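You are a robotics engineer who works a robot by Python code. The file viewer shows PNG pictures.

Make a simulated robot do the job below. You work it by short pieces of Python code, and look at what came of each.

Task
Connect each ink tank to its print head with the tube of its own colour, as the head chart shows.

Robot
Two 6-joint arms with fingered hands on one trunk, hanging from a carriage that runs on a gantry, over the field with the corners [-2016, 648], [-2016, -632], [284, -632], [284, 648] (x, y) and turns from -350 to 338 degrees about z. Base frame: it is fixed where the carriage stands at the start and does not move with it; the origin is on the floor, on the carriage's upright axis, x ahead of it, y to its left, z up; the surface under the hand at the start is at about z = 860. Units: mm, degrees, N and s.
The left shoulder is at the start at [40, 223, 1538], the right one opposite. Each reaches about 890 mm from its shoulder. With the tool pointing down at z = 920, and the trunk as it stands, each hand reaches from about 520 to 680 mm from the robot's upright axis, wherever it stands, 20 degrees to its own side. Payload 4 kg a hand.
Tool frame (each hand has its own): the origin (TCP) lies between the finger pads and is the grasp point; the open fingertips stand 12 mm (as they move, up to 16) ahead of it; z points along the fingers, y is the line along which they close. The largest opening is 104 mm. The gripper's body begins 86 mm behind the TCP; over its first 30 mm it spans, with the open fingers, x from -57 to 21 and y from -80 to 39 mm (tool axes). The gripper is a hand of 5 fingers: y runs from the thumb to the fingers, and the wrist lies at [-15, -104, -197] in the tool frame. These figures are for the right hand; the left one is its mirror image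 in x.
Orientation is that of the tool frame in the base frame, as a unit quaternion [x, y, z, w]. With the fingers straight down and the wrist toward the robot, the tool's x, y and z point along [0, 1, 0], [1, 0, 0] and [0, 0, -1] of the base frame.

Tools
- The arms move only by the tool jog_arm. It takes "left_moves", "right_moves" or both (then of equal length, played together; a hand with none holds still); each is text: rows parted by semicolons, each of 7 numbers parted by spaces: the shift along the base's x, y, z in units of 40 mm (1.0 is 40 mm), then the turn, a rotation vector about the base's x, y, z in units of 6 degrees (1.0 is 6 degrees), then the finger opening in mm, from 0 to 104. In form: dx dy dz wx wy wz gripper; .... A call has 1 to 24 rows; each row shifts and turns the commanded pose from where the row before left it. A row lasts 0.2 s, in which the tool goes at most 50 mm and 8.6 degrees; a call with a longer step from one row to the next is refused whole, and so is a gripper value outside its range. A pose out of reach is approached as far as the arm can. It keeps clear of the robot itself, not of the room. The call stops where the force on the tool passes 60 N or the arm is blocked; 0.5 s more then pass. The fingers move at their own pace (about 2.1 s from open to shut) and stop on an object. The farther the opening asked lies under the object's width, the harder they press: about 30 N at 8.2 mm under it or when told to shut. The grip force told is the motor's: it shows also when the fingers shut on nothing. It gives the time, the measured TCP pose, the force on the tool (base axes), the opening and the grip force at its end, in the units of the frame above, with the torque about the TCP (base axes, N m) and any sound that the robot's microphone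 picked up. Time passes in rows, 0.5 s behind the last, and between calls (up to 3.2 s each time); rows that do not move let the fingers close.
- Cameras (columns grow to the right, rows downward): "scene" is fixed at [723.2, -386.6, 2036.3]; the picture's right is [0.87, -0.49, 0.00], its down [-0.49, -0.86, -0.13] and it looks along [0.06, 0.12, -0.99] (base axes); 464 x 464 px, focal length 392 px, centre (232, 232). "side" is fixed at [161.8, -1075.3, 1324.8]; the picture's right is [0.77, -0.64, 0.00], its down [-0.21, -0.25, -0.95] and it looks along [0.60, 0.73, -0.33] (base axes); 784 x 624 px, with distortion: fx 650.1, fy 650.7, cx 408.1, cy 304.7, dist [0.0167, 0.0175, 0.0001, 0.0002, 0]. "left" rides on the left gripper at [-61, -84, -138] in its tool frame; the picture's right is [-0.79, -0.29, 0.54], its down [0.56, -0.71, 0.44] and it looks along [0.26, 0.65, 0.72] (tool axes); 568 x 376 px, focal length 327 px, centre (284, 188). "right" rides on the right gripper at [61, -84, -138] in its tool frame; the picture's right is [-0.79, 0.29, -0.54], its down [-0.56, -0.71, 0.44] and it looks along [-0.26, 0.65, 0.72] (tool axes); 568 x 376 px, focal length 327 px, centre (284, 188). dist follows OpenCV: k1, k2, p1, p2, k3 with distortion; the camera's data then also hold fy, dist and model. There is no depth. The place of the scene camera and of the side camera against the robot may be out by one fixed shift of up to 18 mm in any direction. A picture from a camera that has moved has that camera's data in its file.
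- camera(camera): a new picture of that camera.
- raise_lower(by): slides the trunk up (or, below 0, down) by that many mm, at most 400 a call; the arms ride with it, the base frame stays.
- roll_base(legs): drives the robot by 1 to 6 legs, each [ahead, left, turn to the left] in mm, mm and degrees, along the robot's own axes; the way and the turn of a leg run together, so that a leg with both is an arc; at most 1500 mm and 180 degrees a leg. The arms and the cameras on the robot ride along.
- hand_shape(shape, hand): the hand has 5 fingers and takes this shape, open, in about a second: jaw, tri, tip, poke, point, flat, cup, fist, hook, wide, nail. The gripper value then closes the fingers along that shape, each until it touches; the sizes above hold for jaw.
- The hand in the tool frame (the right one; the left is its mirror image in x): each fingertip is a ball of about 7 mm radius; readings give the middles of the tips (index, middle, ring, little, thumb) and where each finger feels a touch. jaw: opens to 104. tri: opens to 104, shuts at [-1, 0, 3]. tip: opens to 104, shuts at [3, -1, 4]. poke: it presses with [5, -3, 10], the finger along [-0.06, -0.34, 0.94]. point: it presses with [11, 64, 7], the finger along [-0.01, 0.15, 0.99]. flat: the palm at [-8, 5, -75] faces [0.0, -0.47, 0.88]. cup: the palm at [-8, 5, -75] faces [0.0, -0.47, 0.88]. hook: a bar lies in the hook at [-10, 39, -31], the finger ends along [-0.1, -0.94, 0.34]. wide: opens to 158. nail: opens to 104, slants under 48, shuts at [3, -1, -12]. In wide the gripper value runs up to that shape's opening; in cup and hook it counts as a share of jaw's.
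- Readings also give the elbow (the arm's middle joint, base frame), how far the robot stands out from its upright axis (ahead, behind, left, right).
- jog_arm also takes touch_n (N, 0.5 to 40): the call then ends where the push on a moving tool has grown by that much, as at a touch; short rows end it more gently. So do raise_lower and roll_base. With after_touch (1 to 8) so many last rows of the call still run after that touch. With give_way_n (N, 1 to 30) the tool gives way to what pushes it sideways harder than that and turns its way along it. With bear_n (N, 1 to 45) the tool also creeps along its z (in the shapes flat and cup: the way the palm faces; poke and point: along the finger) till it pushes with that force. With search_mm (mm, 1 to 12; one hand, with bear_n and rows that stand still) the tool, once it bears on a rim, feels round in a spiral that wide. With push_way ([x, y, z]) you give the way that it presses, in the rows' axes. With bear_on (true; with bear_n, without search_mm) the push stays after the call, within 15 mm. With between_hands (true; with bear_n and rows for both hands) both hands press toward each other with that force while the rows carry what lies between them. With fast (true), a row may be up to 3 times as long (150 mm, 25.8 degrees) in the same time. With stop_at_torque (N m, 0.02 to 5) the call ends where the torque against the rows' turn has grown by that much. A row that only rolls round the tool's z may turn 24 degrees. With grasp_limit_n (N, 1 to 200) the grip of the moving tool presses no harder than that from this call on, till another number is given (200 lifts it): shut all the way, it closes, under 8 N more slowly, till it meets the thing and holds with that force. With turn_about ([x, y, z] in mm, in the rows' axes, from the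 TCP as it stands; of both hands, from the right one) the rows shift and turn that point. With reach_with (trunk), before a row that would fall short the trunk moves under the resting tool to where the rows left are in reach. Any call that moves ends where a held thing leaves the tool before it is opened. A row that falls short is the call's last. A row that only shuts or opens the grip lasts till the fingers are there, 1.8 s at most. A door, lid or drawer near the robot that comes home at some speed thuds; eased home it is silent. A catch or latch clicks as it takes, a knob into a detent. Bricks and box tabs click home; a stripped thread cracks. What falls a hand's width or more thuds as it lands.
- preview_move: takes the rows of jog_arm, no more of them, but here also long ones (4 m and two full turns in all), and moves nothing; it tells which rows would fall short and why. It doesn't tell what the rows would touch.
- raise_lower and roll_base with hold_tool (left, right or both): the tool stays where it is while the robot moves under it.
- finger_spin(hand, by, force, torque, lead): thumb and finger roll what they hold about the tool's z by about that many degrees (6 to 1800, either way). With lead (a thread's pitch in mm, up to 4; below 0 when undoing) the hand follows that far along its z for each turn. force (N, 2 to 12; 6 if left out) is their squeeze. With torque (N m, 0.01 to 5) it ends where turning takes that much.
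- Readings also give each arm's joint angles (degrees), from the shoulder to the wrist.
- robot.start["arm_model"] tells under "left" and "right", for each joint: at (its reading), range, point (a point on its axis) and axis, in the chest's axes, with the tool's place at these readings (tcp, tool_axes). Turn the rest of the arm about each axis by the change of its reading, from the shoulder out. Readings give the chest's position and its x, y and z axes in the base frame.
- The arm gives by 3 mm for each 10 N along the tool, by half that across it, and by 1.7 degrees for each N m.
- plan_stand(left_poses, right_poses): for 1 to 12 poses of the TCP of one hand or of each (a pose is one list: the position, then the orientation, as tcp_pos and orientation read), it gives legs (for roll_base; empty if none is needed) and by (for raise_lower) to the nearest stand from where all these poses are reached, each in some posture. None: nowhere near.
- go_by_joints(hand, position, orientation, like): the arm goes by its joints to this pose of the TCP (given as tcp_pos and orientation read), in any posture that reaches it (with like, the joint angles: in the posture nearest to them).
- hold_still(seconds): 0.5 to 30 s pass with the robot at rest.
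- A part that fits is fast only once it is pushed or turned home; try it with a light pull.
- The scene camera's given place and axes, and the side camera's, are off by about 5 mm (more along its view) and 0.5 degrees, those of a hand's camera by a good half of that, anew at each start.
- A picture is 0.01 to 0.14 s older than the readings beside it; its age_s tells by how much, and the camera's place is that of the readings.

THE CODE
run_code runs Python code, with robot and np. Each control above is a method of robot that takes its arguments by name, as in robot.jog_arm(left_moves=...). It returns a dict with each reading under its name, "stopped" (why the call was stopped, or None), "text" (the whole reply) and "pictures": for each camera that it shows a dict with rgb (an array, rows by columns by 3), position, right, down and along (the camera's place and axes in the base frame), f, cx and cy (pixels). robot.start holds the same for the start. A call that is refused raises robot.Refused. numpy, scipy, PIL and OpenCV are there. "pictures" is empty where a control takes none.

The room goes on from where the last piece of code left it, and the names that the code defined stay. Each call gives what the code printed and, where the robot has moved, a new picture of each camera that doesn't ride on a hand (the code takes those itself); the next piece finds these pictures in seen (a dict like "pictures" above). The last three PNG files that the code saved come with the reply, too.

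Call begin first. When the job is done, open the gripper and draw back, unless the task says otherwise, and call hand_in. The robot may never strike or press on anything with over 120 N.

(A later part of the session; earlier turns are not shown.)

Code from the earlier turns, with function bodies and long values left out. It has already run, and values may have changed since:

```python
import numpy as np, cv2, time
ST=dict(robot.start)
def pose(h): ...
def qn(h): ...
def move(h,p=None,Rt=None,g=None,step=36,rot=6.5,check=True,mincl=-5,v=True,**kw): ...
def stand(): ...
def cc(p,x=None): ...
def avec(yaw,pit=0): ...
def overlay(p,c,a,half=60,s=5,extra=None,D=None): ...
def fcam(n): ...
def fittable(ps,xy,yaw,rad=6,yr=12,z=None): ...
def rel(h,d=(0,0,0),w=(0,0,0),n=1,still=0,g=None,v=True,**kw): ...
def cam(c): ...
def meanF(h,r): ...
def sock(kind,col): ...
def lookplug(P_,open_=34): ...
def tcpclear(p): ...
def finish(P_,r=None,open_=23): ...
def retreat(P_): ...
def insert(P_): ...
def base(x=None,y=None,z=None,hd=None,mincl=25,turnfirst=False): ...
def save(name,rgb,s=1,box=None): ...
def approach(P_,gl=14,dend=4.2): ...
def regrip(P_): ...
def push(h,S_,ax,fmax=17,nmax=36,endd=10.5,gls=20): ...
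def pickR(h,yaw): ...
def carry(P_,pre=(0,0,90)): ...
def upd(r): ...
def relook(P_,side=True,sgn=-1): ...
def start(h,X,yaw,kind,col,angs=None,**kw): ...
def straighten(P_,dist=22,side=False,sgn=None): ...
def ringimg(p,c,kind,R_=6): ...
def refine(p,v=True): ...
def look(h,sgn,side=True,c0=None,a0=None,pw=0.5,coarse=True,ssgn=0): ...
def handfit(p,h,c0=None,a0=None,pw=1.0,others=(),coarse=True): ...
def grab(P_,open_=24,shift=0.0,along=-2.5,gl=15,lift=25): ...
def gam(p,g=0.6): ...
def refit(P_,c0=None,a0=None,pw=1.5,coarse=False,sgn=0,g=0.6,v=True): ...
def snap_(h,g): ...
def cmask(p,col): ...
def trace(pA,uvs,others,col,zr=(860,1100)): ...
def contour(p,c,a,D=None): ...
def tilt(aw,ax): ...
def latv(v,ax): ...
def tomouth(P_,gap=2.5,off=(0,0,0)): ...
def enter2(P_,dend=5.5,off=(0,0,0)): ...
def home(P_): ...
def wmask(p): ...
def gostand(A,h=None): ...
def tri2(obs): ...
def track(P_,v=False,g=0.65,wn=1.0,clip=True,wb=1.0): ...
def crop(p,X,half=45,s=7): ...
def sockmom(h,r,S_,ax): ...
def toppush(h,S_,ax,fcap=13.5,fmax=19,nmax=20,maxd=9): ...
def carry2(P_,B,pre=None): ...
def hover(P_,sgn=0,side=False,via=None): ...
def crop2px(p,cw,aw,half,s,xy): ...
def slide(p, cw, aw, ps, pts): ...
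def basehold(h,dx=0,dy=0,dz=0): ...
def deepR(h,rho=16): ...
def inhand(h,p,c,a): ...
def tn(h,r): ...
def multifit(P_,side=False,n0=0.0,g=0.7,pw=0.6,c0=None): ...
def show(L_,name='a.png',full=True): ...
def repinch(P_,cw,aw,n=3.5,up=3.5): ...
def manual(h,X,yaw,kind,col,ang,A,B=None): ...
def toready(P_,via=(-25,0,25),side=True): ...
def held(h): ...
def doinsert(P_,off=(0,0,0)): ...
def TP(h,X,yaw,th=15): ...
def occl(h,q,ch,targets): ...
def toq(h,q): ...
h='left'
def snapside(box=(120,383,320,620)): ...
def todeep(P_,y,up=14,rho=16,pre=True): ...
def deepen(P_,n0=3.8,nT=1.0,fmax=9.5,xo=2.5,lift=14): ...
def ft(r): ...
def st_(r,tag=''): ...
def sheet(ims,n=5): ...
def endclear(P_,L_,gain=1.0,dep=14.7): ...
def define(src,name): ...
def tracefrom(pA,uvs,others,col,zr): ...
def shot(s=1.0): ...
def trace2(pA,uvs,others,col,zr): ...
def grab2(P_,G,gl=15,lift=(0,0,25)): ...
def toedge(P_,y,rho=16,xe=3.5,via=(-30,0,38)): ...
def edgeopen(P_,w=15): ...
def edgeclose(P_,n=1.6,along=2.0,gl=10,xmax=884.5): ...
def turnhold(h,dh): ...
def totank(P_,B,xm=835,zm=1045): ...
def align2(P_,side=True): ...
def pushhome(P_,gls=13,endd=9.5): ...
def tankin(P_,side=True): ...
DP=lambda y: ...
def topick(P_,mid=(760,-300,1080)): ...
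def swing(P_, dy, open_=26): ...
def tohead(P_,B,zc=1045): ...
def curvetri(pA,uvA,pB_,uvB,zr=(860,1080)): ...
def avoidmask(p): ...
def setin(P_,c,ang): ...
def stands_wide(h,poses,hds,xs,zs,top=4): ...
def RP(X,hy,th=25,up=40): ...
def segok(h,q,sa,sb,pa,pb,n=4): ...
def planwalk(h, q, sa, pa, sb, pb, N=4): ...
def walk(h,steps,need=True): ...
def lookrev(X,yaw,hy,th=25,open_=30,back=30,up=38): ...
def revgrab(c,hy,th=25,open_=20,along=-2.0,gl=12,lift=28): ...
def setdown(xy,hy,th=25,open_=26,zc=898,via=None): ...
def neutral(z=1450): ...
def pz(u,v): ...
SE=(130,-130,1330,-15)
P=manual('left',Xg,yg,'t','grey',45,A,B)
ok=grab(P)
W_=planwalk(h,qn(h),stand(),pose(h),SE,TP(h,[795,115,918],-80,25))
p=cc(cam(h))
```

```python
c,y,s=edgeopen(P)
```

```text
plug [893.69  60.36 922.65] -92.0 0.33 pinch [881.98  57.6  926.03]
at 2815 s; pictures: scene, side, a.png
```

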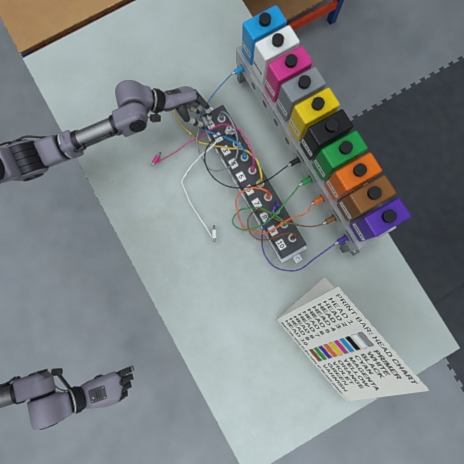

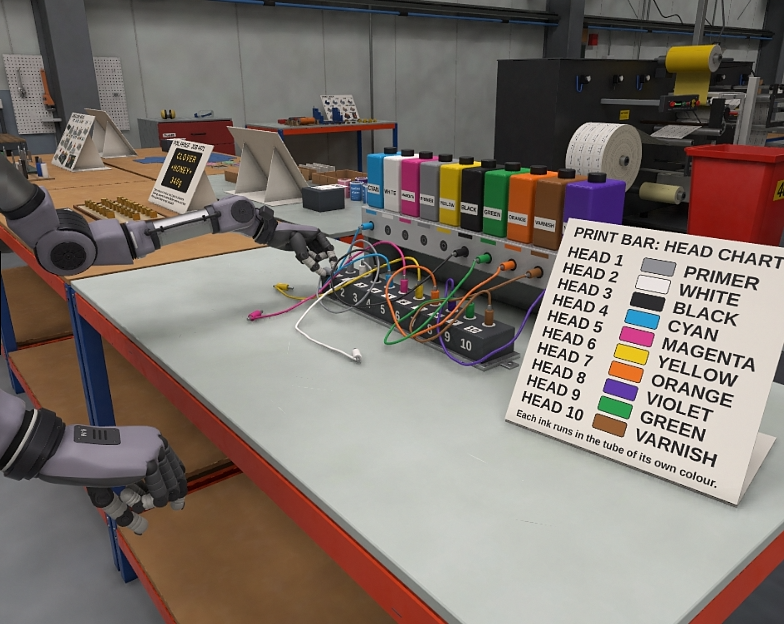

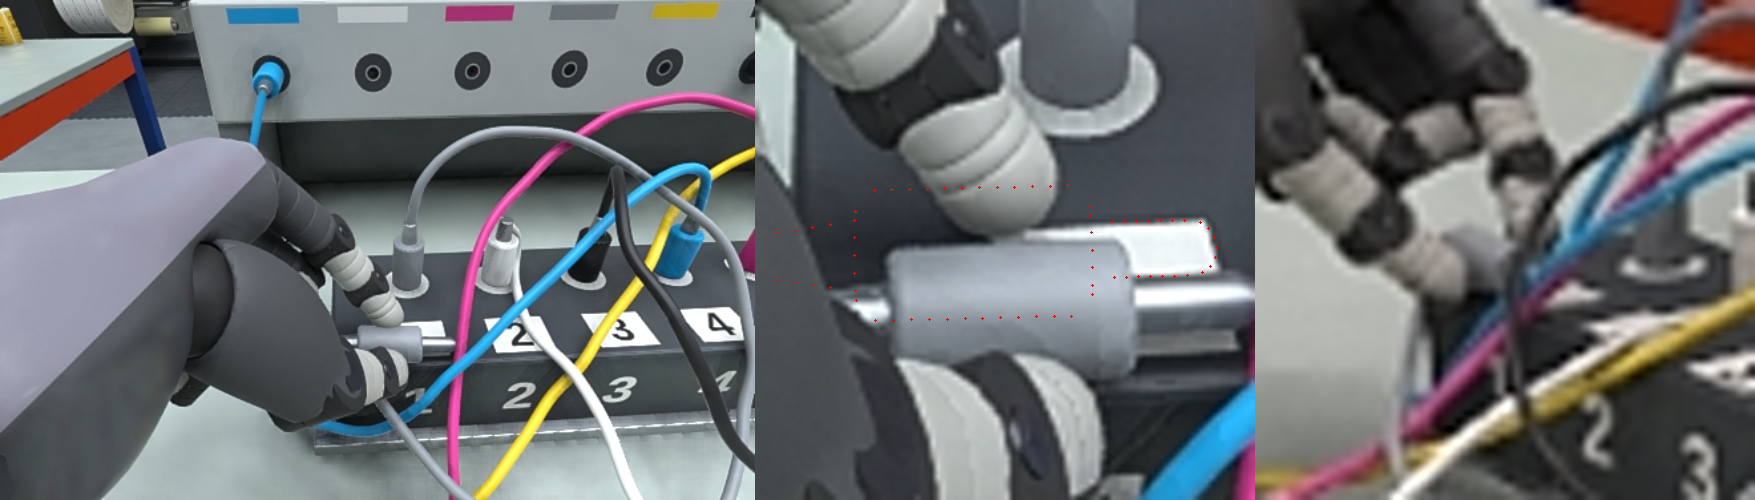

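```python
p=P['ims'][-1]
c,y,s=fittable([gam(p,.8)],[883,56],-91,rad=2.5,yr=6,z=922.65);print(c,y,s)
save('a.png',overlay(p,c,avec(y),50,8))
```

```text
[880.27  57.61 922.65] -91.43812001234784 0.2936817497323348
at 2815 s; pictures: a.png
```

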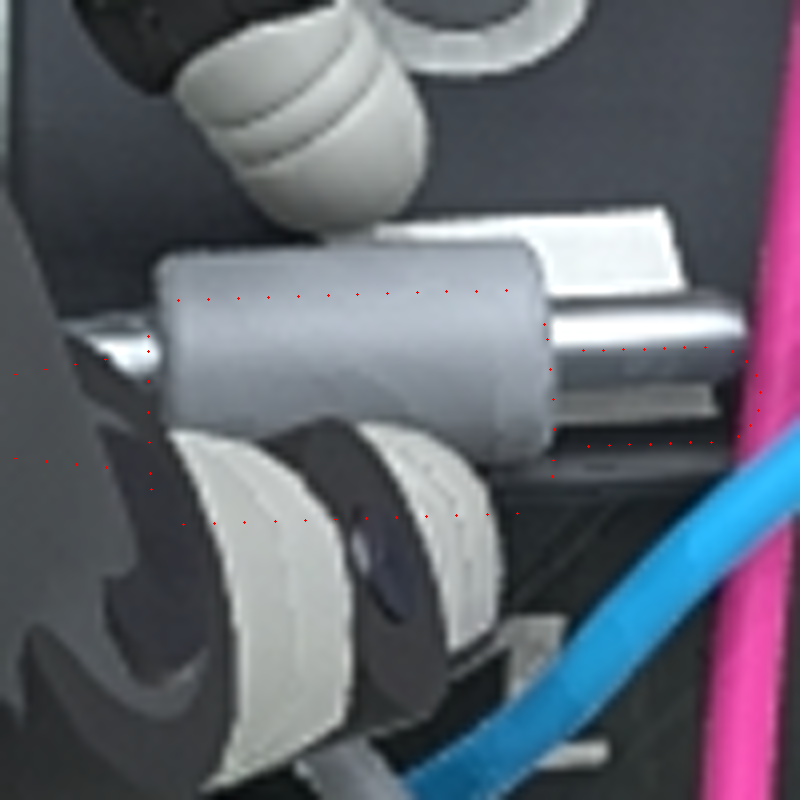

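```python
c=np.array([885.0,57.3,922.65]);y=-91.4
c2,y2,s2=fittable([gam(p,.8)],c[:2],y,rad=0.6,yr=3,z=922.65);print(c2,y2,s2)
save('a.png',np.hstack([overlay(p,c,avec(y),50,7),overlay(p,c2,avec(y2),50,7)]))
```

```text
[885.2   57.2  922.65] -91.24761898716375 0.32261885150079445
at 2815 s; pictures: a.png
```

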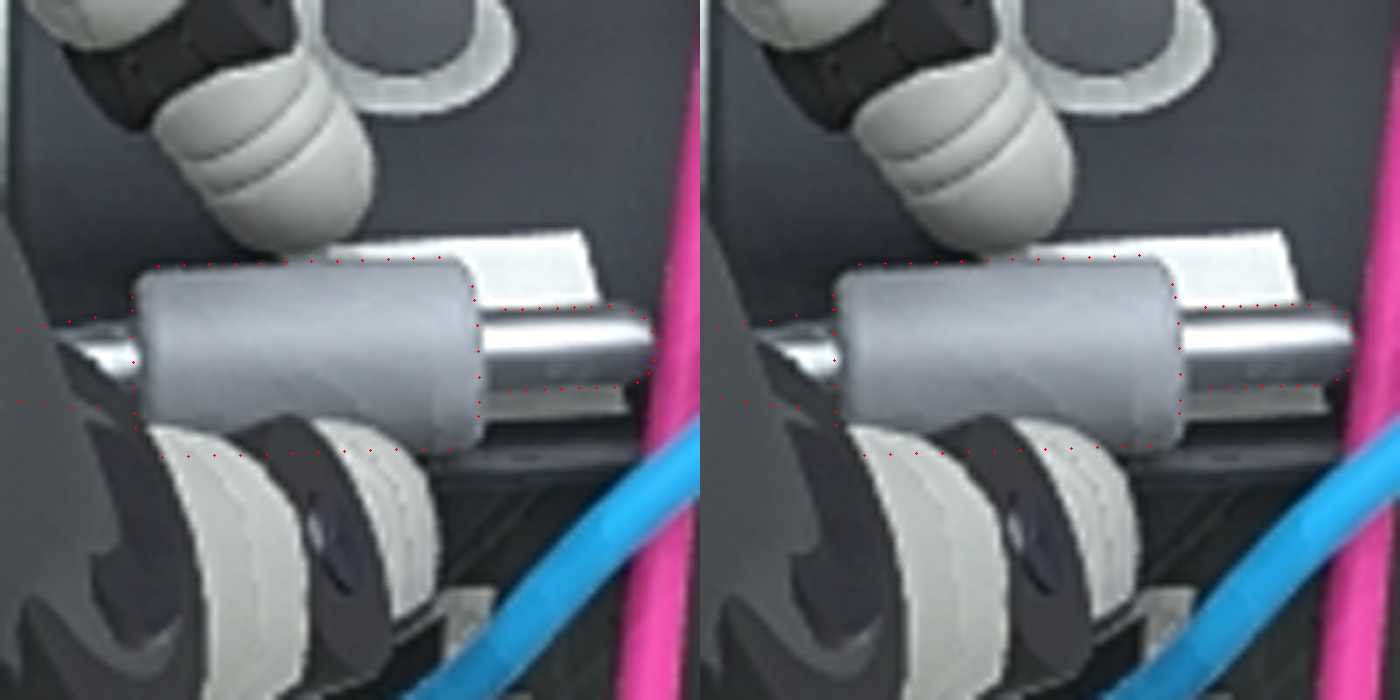

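```python
P['ec'],P['ey']=c2,y2
print(edgeclose(P,along=1.5,xmax=883))
p=cc(cam(h));save('a.png',cv2.resize(p['rgb'],None,fx=2,fy=2,interpolation=cv2.INTER_CUBIC))
```

```text
at [-0.04 -0.17 -0.07] [-0.18  0.17  0.26]
left p [862.   62.7 959. ] F [-0.54, 0.25, 0.05] w 8.4 gf 9.6 q [ 19.  21.  87.  29. -46.  35.] | stop: None ['left_touch: [[-4.8, 7.2, 3.7], -, -, -, [-0.8, -6.7, 2.7]]']
[0.4, 0.7] [ -0.5 -12.9   0.9  -1.2  11.5   1.6]
True
at 2822 s; pictures: scene, side, b.png, a.png
```

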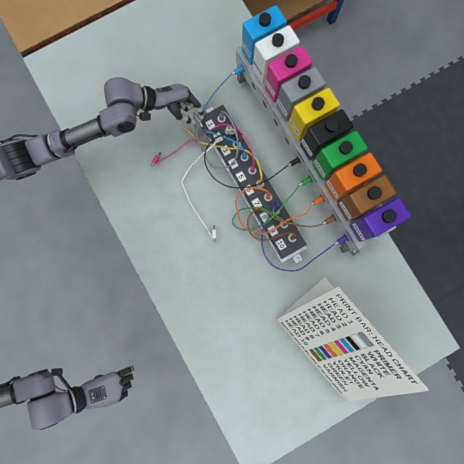

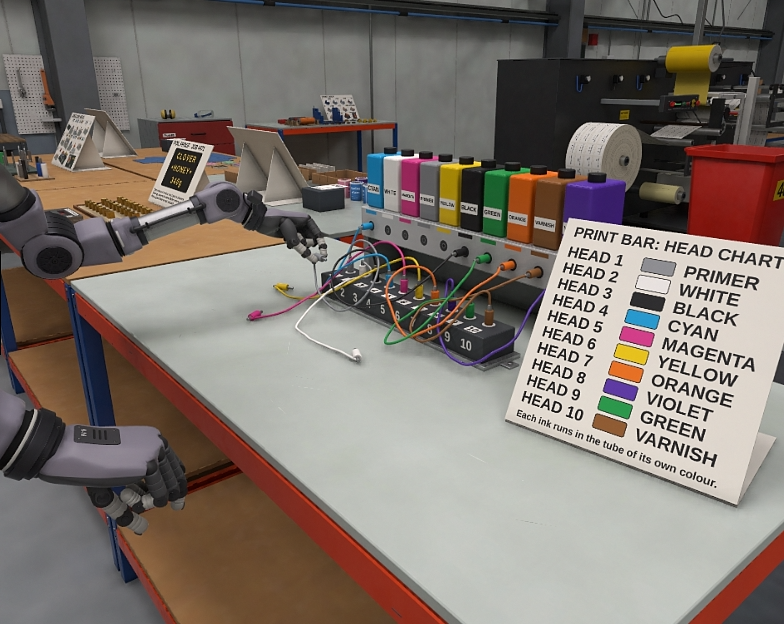

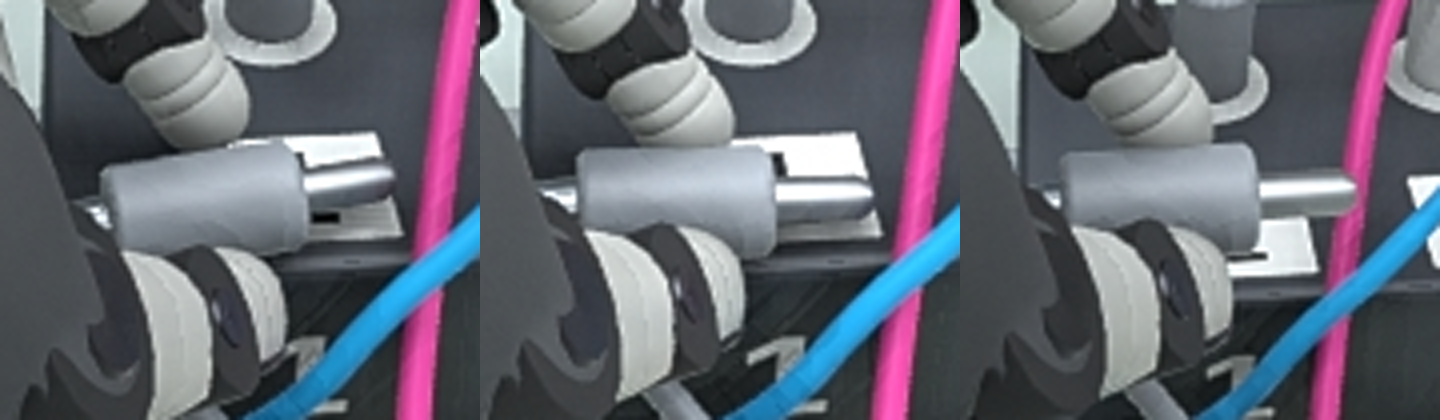

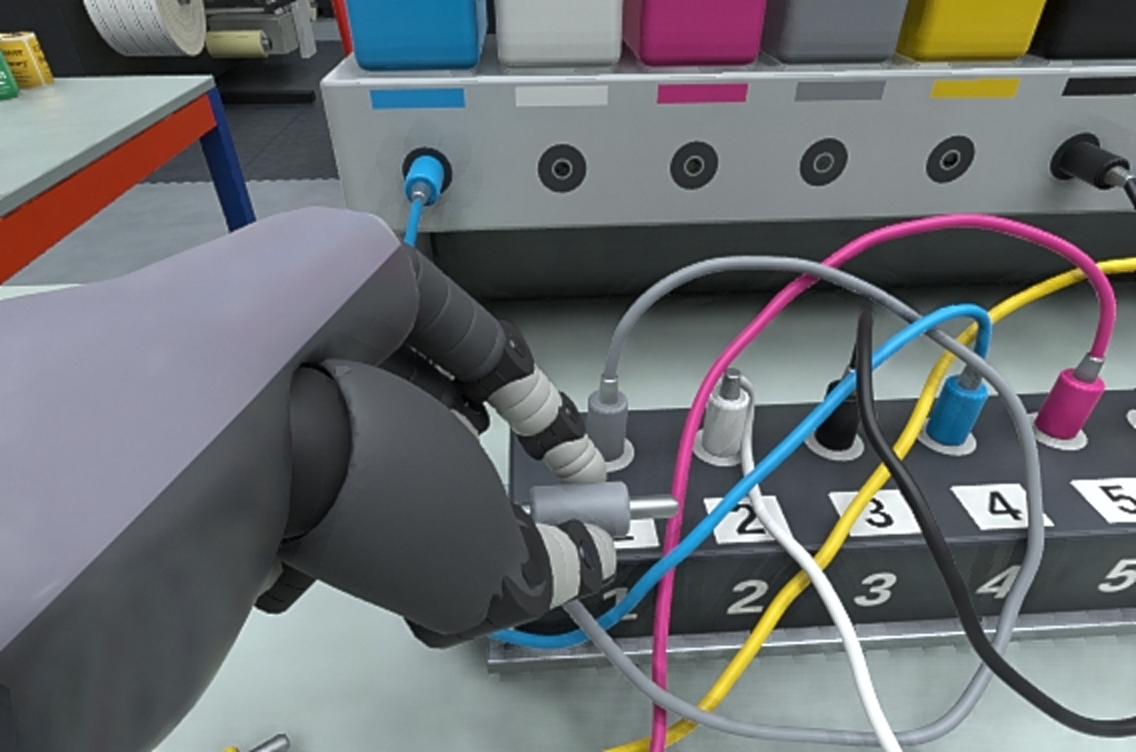

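```python
AVOID=[]
L_=totank(P,(275,-70-146,1490,-15))
```

```text
None
stand [ 133.5 -128.1 1438.2  -15.2] [ 833.4   64.6 1005.9]
left p [ 829.8   13.8 1043.1] F [0.6, -0.2, 0.4] w 8.5 gf 9.2 q [ 30.   5.  81.   3. -93. 138.] | stop: None ['left_touch: [[-5.5, 7.1, 3.5], -, -, -, [-1.1, -7.5, 3.1]]']
None
stand [ 133.5 -128.1 1489.7  -15.2] [ 829.4   14.1 1043. ]
stand [ 208.6 -218.7 1488.9  -15.1]
None
stand [ 272.9 -216.1 1488.7  -15. ] [ 903.3  -74.1 1043.3]
left p [ 905.9  -69.6 1076.9] F [0.4, -0.3, -0.3] w 8.0 gf 10.5 q [ 19.   4.  96.   2. -96. 138.] | stop: None ['left_touch: [[-5.9, 7.2, 4.2], -, -, -, [-2.0, -5.9, 2.8]]']
left p [975.5 -70.5 989.9] F [-0.27, -0.04, -0.08] w 8.5 gf 9.9 q [ 29.   5.  64.   3. -74. 137.] | stop: None ['left_touch: [[-5.3, 7.0, 4.3], -, -, -, [-0.9, -5.7, 3.2]]']
alts(n,tilt,s) [(np.float64(2.4), np.float64(3.2), np.float64(0.534)), (np.float64(2.4), np.float64(3.2), np.float64(0.534)), (np.float64(2.7), np.float64(8.0), np.float64(0.528)), (np.float64(2.5), np.float64(-16.1), np.float64(0.489))]
inhand [-0.84 -3.01  2.44] [0.72 3.16]
[0.6, 1.2] tip-S [-36.56  -3.17  -4.73] [ 1.   -0.05 -0.03]
at 2840 s; pictures: scene, side, a.png
```

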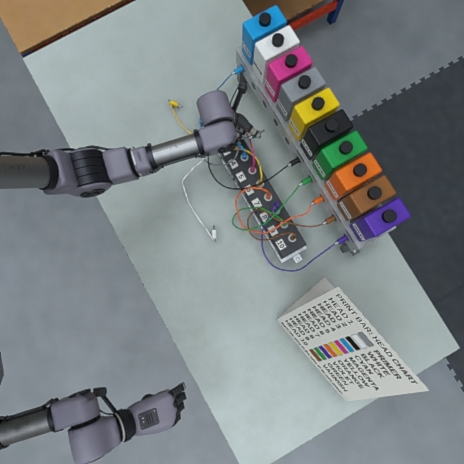

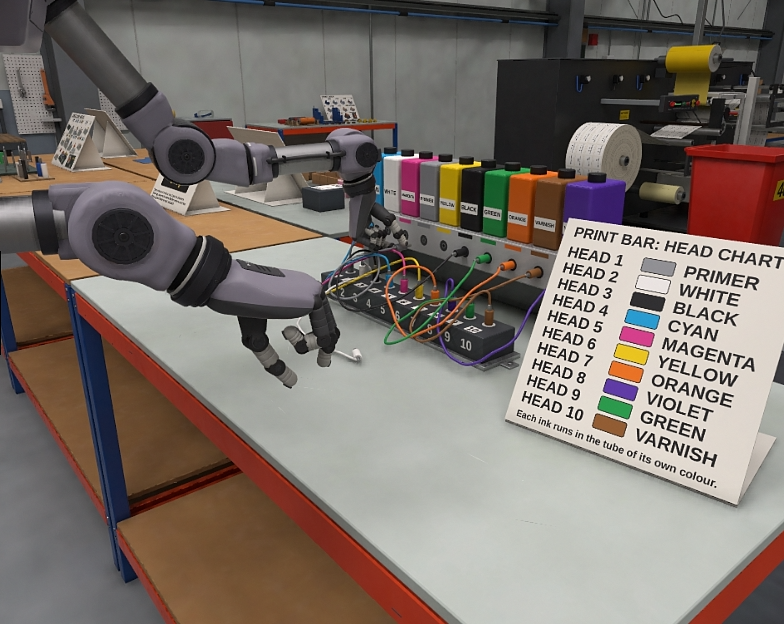

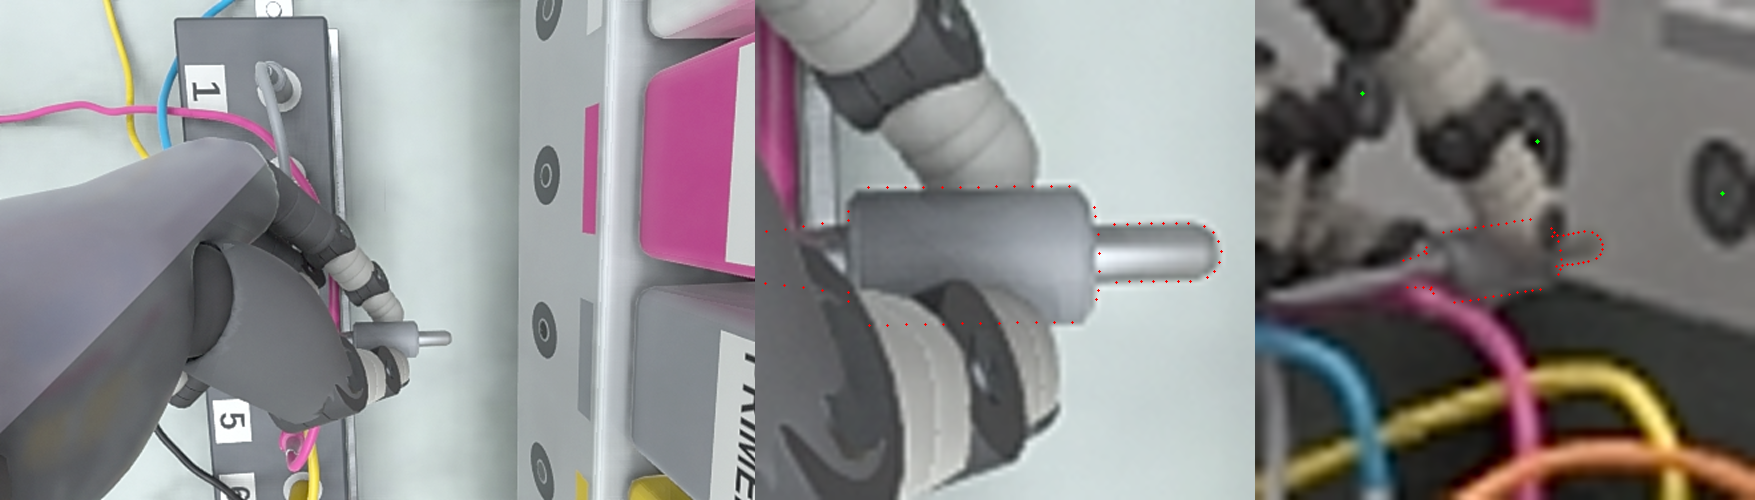

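```python
print(tankin(P))
```

```text
alts(n,tilt,s) [(np.float64(3.7), np.float64(3.3), np.float64(0.478)), (np.float64(2.9), np.float64(3.7), np.float64(0.478)), (np.float64(3.6), np.float64(2.3), np.float64(0.477)), (np.float64(4.2), np.float64(0.1), np.float64(0.467))]
inhand [-1.37 -3.02  3.69] [5.   3.32]
[-18.15  -1.58   0.2 ] [ 1.   -0.06  0.05]
alts(n,tilt,s) [(np.float64(3.8), np.float64(-6.5), np.float64(0.453)), (np.float64(3.6), np.float64(-8.1), np.float64(0.45)), (np.float64(3.6), np.float64(-7.3), np.float64(0.45)), (np.float64(3.4), np.float64(2.2), np.float64(0.442))]
inhand [-1.2  -3.06  3.8 ] [ 9.96 -6.33]
[-7.79  1.01  5.03] [0.98 0.02 0.2 ] [ -0.6 -12.4   0.   -2.7  11.1   2. ]
PAUSE
False
at 2842 s; pictures: scene, side, a.png
```

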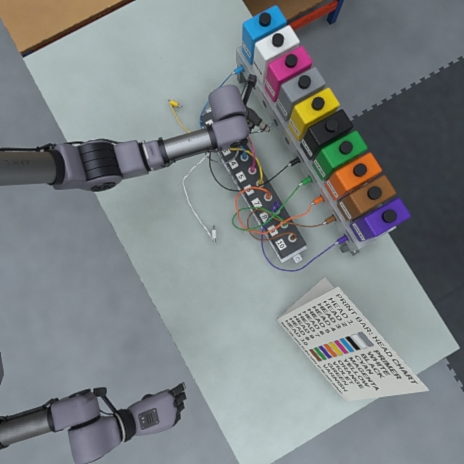

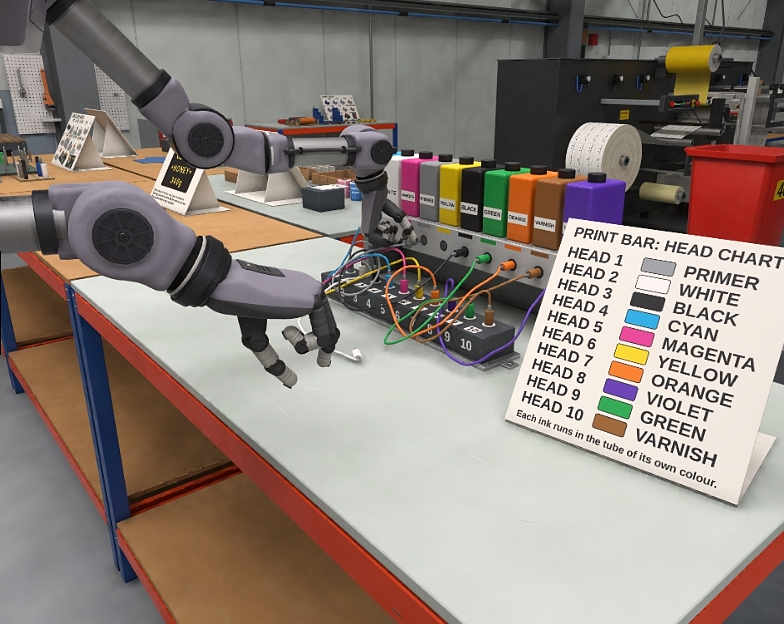

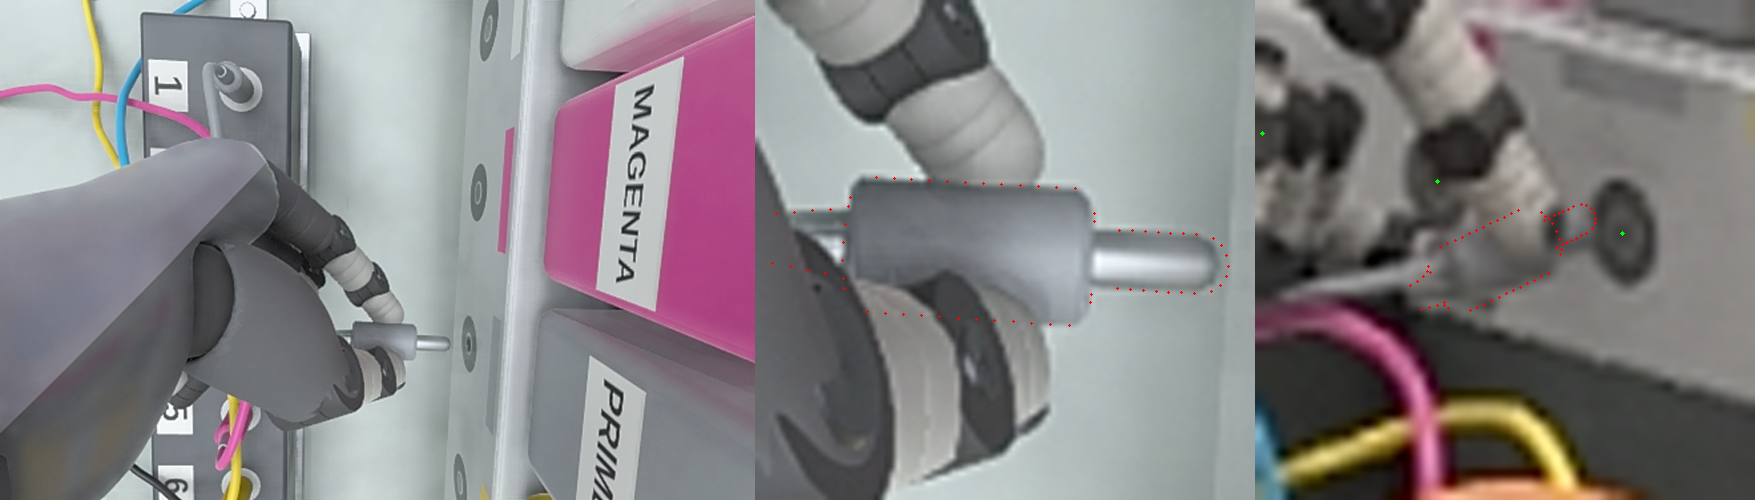

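```python
ps=fcam('side');S_,ax_=sock('t','grey')
im=ps['rgb'][200:330,310:450].astype(float);im=np.clip((im-20)*1.6,0,255).astype(np.uint8)
save('a.png',cv2.resize(im,None,fx=8,fy=8,interpolation=cv2.INTER_CUBIC))
p=cc(cam(h));save('b.png',cv2.resize(p['rgb'][190:330,220:400],None,fx=6,fy=6,interpolation=cv2.INTER_CUBIC))
print(meanF(h,ST),tn(h,ST))
```

```text
    h=P_['h'];p=gam(refine(cc(cam(h)),False),g);p['sgn']=0;p['k']=35;p['mask']=mkmask(h)*avoidmask(p);A_,N_=gframe(h,TH);b_=np.cross(N_,A_);B=np.c_[A_,b_,N_];oth=[]
    if side: ps=fcam('side');ps.update(sgn=0,k=30,wt=0.6);ps['mask']=avoidmask(ps);oth=[ps]
    c0=pinch(h)+N_*n0+A_*2
[-0.4  -0.01 -0.41] [0.1, 1.0]
at 2842 s; pictures: a.png, b.png
```

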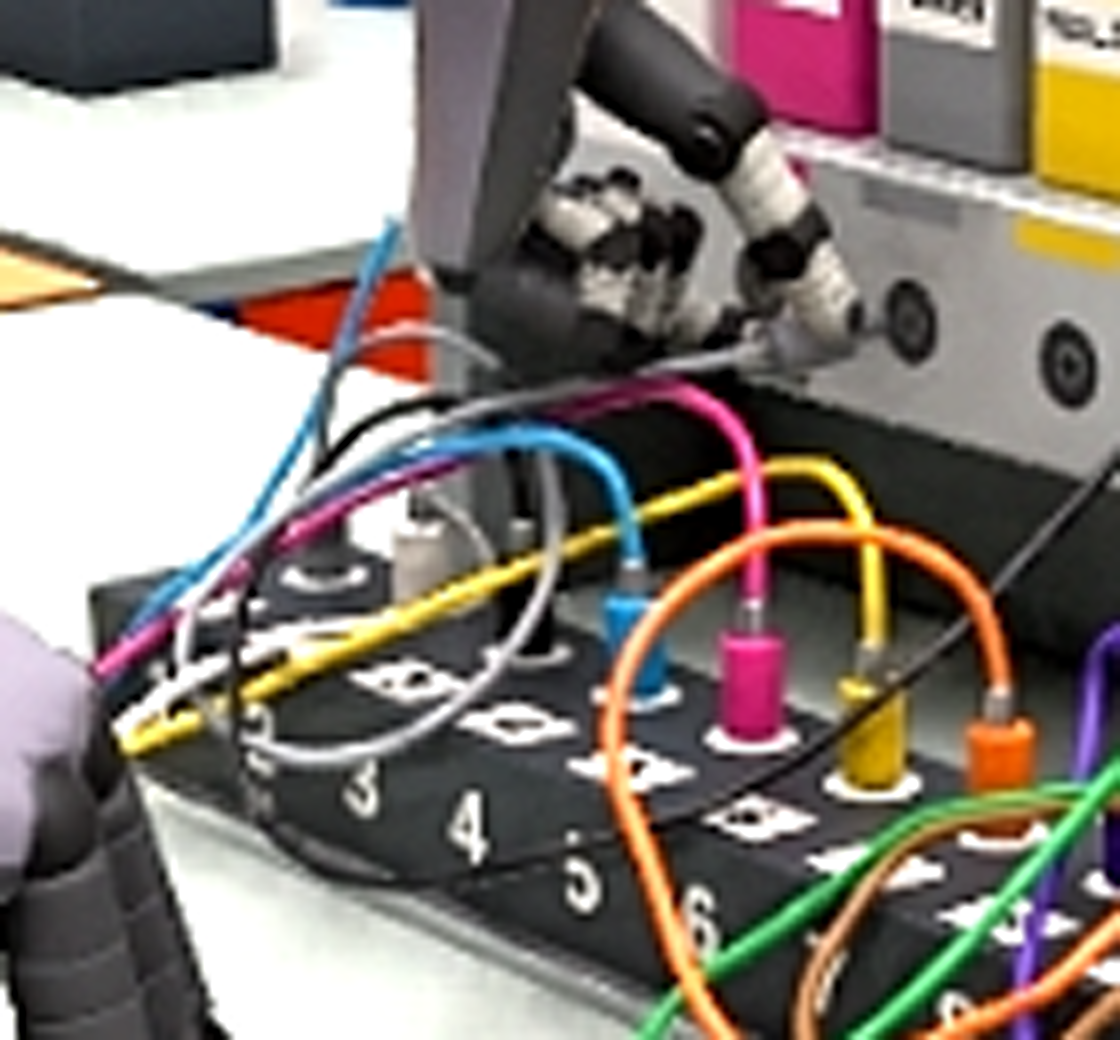

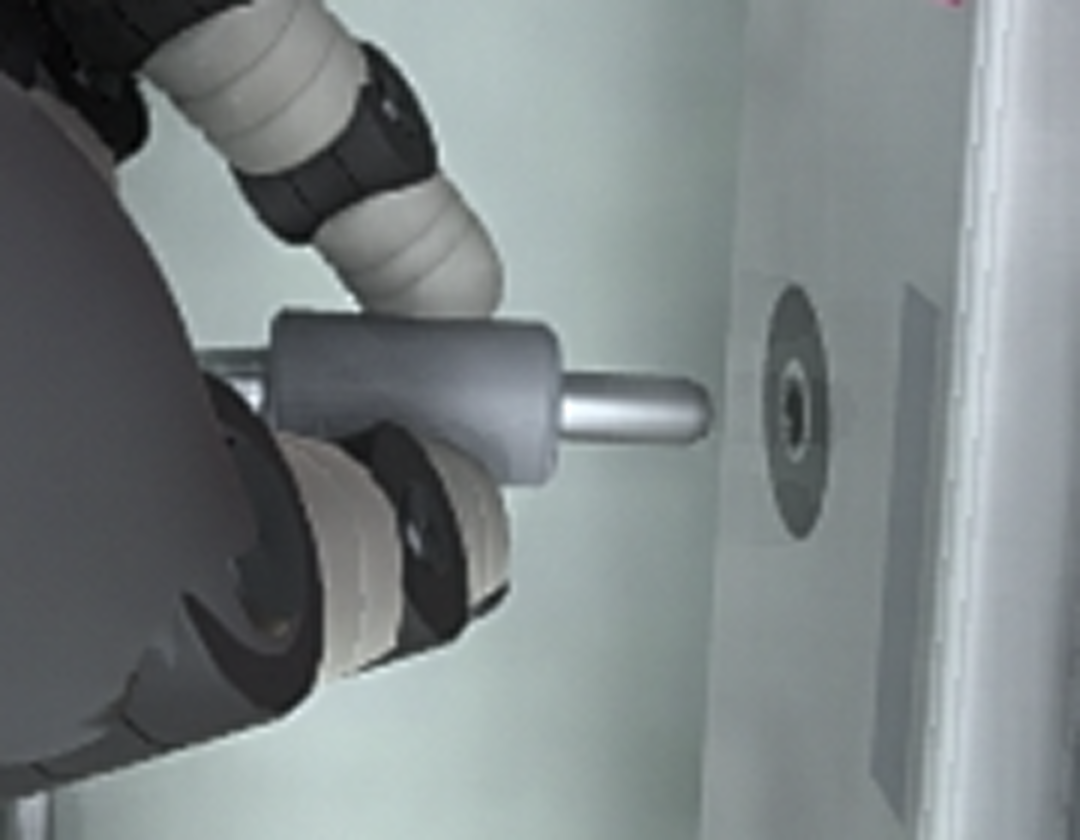

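```python
L_=multifit(P,side=False,n0=2.7);print(L_['tip']-S_,L_['aw'])
pss=[fcam('side') for i in range(3)];ps=dict(pss[0]);ps['rgb']=np.clip((np.mean([q['rgb'] for q in pss],0)-40)*2.0,0,255).astype(np.uint8)
p=L_['p'];out=[overlay(p,L_['cw'],L_['aw'],50,5),overlay(ps,L_['cw'],L_['aw'],25,10)]
c_,an_=inhand(h,p,L_['c'],L_['a'])
out.append(overlay(ps,L_['cw']+[0,0,300],L_['aw'],25,10)*0+cv2.resize(crop(ps,L_['cw'],25,10),(500,500)))
save('a.png',np.hstack(out))
```

```text
alts(n,tilt,s) [(np.float64(3.6), np.float64(-4.0), np.float64(0.301)), (np.float64(3.8), np.float64(-4.0), np.float64(0.3)), (np.float64(4.5), np.float64(-4.0), np.float64(0.3)), (np.float64(3.5), np.float64(-1.2), np.float64(0.299))]
inhand [-1.27 -2.98  3.62] [ 8.82 -3.95]
[-7.64  0.66  4.  ] [0.99 0.01 0.16]
at 2842 s; pictures: a.png
```

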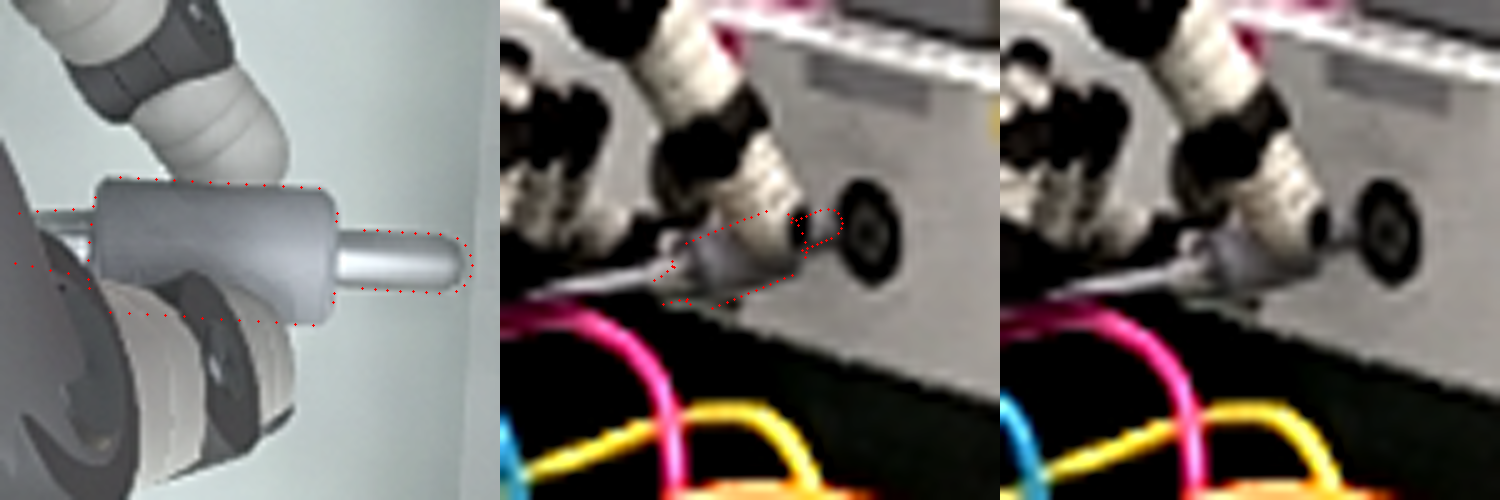

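```python
define('''
def fixfit(P_,tl,n0=3.0,x0=(-1.2,-3,8),wn=0.003):
    h=P_['h'];p=gam(refine(cc(cam(h)),False),.7);p['sgn']=0;p['k']=35;p['mask']=mkmask(h)*avoidmask(p);A_,N_=gframe(h,TH);b_=np.cross(N_,A_);B=np.c_[A_,b_,N_]
    pos=lambda x:(pinch(h)+B@np.r_[x[0],x[1],n0+x[3]],unit(A_+np.radians(x[2])*b_+np.radians(tl)*N_))
    f=lambda x:-escore(p,*W(p,*pos(x)),.7)+wn*x[3]**2
    r=min([nm(f,np.r_[np.array(x0)+[d,0,0],0.],[.5,.5,2,.5],400) for d in (-1,0,1)],key=lambda r:r.fun)
    c,a=pos(r.x);cw,aw=W(p,c,a);P_['c'],P_['a']=c,a;P_['ref']=(c,a);print('inhand',*inhand(h,p,c,a),round(-r.fun,3))
    L_=P_['L']=dict(c=c,a=a,cw=cw,aw=aw,tip=cw+aw*27.7,ball=cw+aw*24.6,p=p,ps=None);return L_
''','fixfit')
L_=fixfit(P,3.3,3.0);print(L_['tip']-S_,L_['aw'])
p=L_['p'];save('a.png',np.hstack([overlay(p,L_['cw'],L_['aw'],50,5),overlay(ps,L_['cw'],L_['aw'],25,10)]))
```

```text
inhand [-1.57 -2.71  3.01] [5.3  3.28] 0.301
[-7.63 -0.37  0.96] [ 1.   -0.04  0.02]
    h=P_['h'];S_,ax_=sock(P_['kind'],P_['col']);p=gam(refine(cc(cam(h)),False),g);p['sgn']=0;p['k']=22;p['mask']=mkmask(h)*avoidmask(p)
    c0,a0=P_['c'],P_['a'];A_,N_=gframe(h,TH);Bb=np.cross(N_,A_);n_=unit(N_-a0*(a0@N_));b_=np.cross(n_,a0);B=np.c_[a0,b_,n_]
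    cw,aw=W(p,c0,a0);cr,ar=P_.get('ref',(c0,a0))
    if clip: p['wclip']=((cw[None]+TS[:,None]*aw-S_)@ax_<-1.0).astype(float)
at 2842 s; pictures: a.png
```

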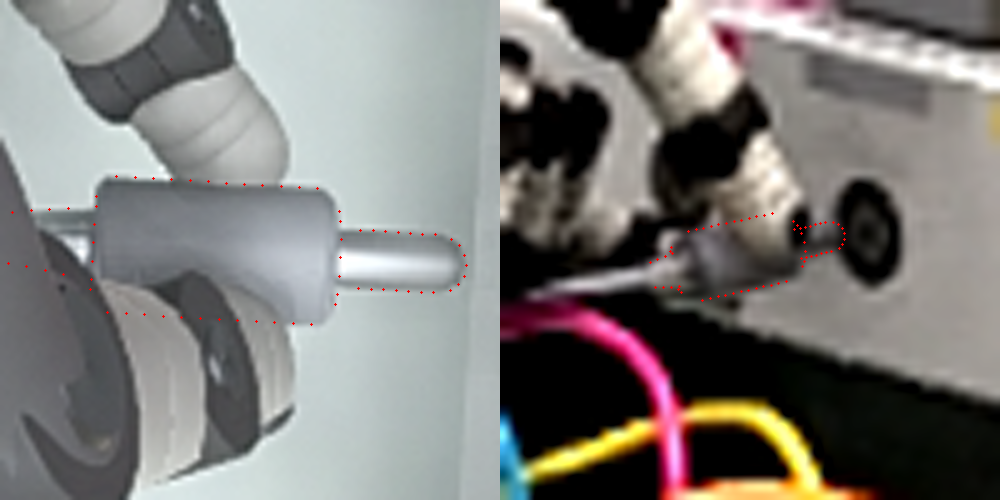

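```python
define('''
def tankin2(P_):
    h=P_['h'];S_,ax_=sock(P_['kind'],P_['col'])
    L_=tomouth(P_)
    if not held(h) or L_['s']<0.17 or np.linalg.norm(latv(L_['ball']-S_,ax_))>1.8: print('PAUSE2');show(L_);return False
    if not enter2(P_,dend=7.5): return False
    return pushhome(P_)
''','tankin2')
print(tankin2(P))
```

```text
mouth: ball off [ 0.    0.18 -0.57] gap 2.8 axis [ 1.   -0.04  0.02] tilt 2.5 s 0.34
[-0.3 -0.2 l[-0.  -0.1] t3] [0.0 0.0 l[0.2 0.2] t3] [2.0 -0.1 l[ 0.4 -0.1] t3] [2.6 -0.1 l[-0.  -0.3] t3] [3.2 0.6 l[ 0.7 -0. ] t4] [3.7 1.5 l[ 0.9 -0.4] t4] [4.1 2.0 l[ 1.  -1.1] t3] [4.7 3.1 l[ 1.1 -0.8] t4] [5.3 3.5 l[ 1.8 -1.2] t2] [5.4 3.8 l[ 1.9 -1.1] t2] [7.4 2.6 l[ 2.4 -1.5] t0] [8.2 4.0 l[ 2.1 -1. ] t1] entered ball [ 5.08 -0.17 -0.31] axis [ 1.    0.   -0.01] [-4.01  2.14 -1.03]
12 steps [13.6 12.8N e(2.0,-2.6) F(-0.7,-1.7) u(0.03,0.02) w6.1 g20 s1.4] [13.5 12.0N e(2.2,-3.0) F(-1.3,-0.8) u(-0.00,-0.02) w6.2 g21 s0.9] [10.8 8.8N e(1.9,-2.4) F(-1.6,-0.2) u(-0.01,-0.01) w6.2 g20 s1.0 ['heard: snap']]
pressed [-14.79   1.88   1.83] []
unloaded [-3.07  1.64 -3.48]
gap,tilt,off [ 0.02  2.15  0.58 -0.26 -0.11] s 0.54
left p [ 945.   -34.4 1111.2] F [0.4, -0.2, 0.3] w 24.8 gf 0.0 q [ 25.  10.  92.   7. -99. 142.] | stop: None []
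DONE t grey
True
at 2882 s; pictures: scene, side, b.png, c.png
```

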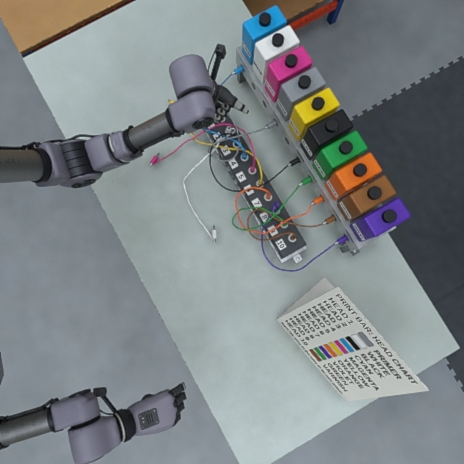

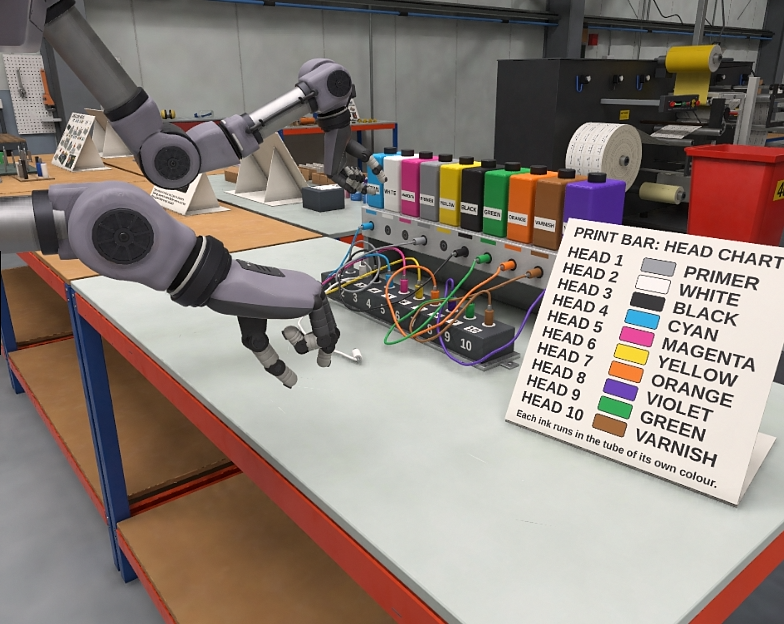

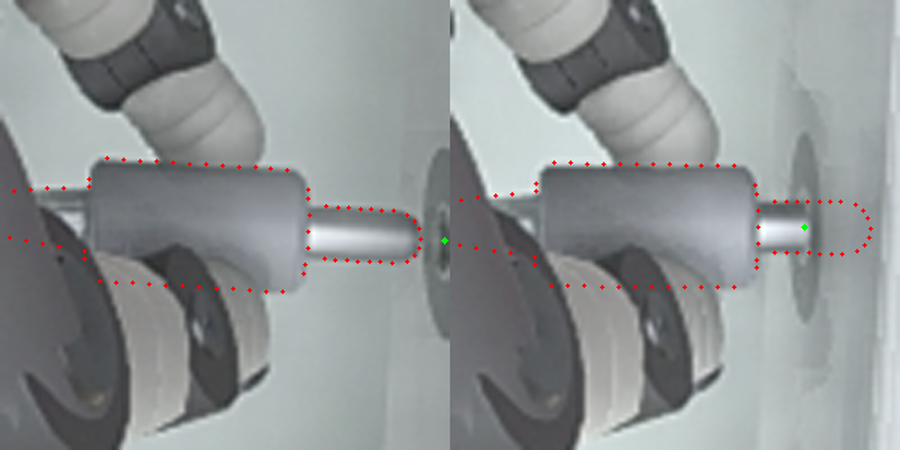

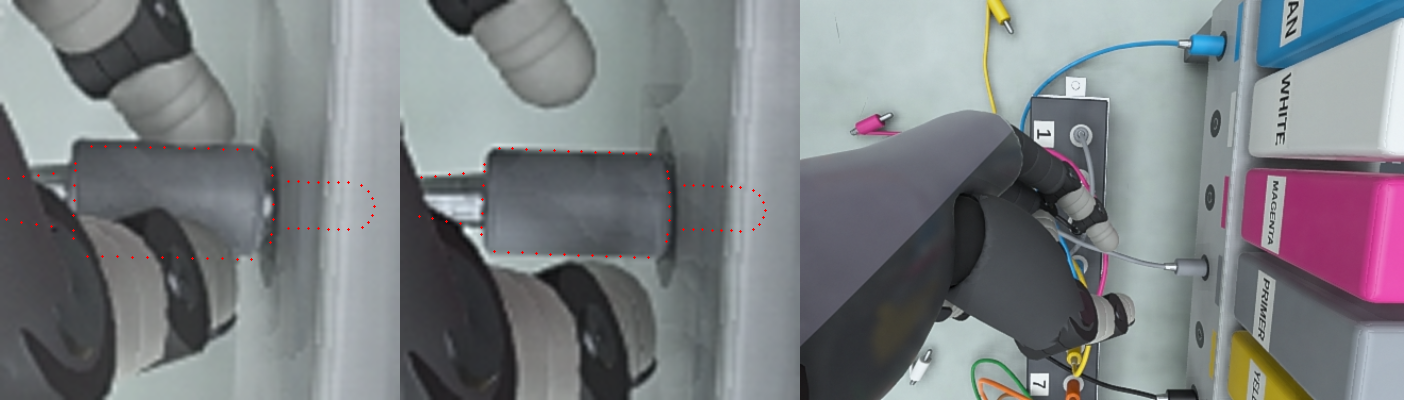

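```python
base(x=180)
move(h,*TP(h,[775,60,1010],-70,25),v=False);rel(h,still=2,v=False)
p=cc(cam(h));save('b.png',cv2.resize(p['rgb'],None,fx=2.4,fy=2.4,interpolation=cv2.INTER_CUBIC))
neutral()
A=(200,-525,1410,0);B=(275,-8-146,1490,-15)
P=manual('left',np.array([701.3,46.9,867]),26.4,'t','magenta',45,A,B)
base(x=200,y=-525,hd=0);base(z=1410)
lookplug(P)
```

```text
stand [ 181.4 -215.  1487.8  -15. ]
left p [ 789.3   24.5 1038.1] F [-0.2, 0.6, 0.4] w 24.8 gf 0.0 q [  6.  18.  99.   5. -70.  54.] | stop: None []
[ 789.3   24.5 1038.1]
pick 62.0 [ 18.  17.  55. -29. -72. 147.] ins 58.1 [ 40.   5.  44.   3. -66. 135.] {'table': (117, 17), 'bar': (64, 17), 'rack': (23, 19), 'tanks': (11, 18), 'cam': (1032, 1), 'bench2': (517, 15), 'chart': (459, 10)}
stand [ 198.1 -523.2 1489.1    0.2]
stand [ 198.1 -523.2 1409.7    0.2]
left p [666.8  28.7 996.5] F [-0.4, 0.5, 0.2] w 33.8 gf 0.1 q [ 10.  22.  89. -22. -96. 136.] | stop: None []
plug [694.98  50.67 867.3 ] 26.6 0.56
at 2899 s; pictures: scene, side, b.png, a.png
```

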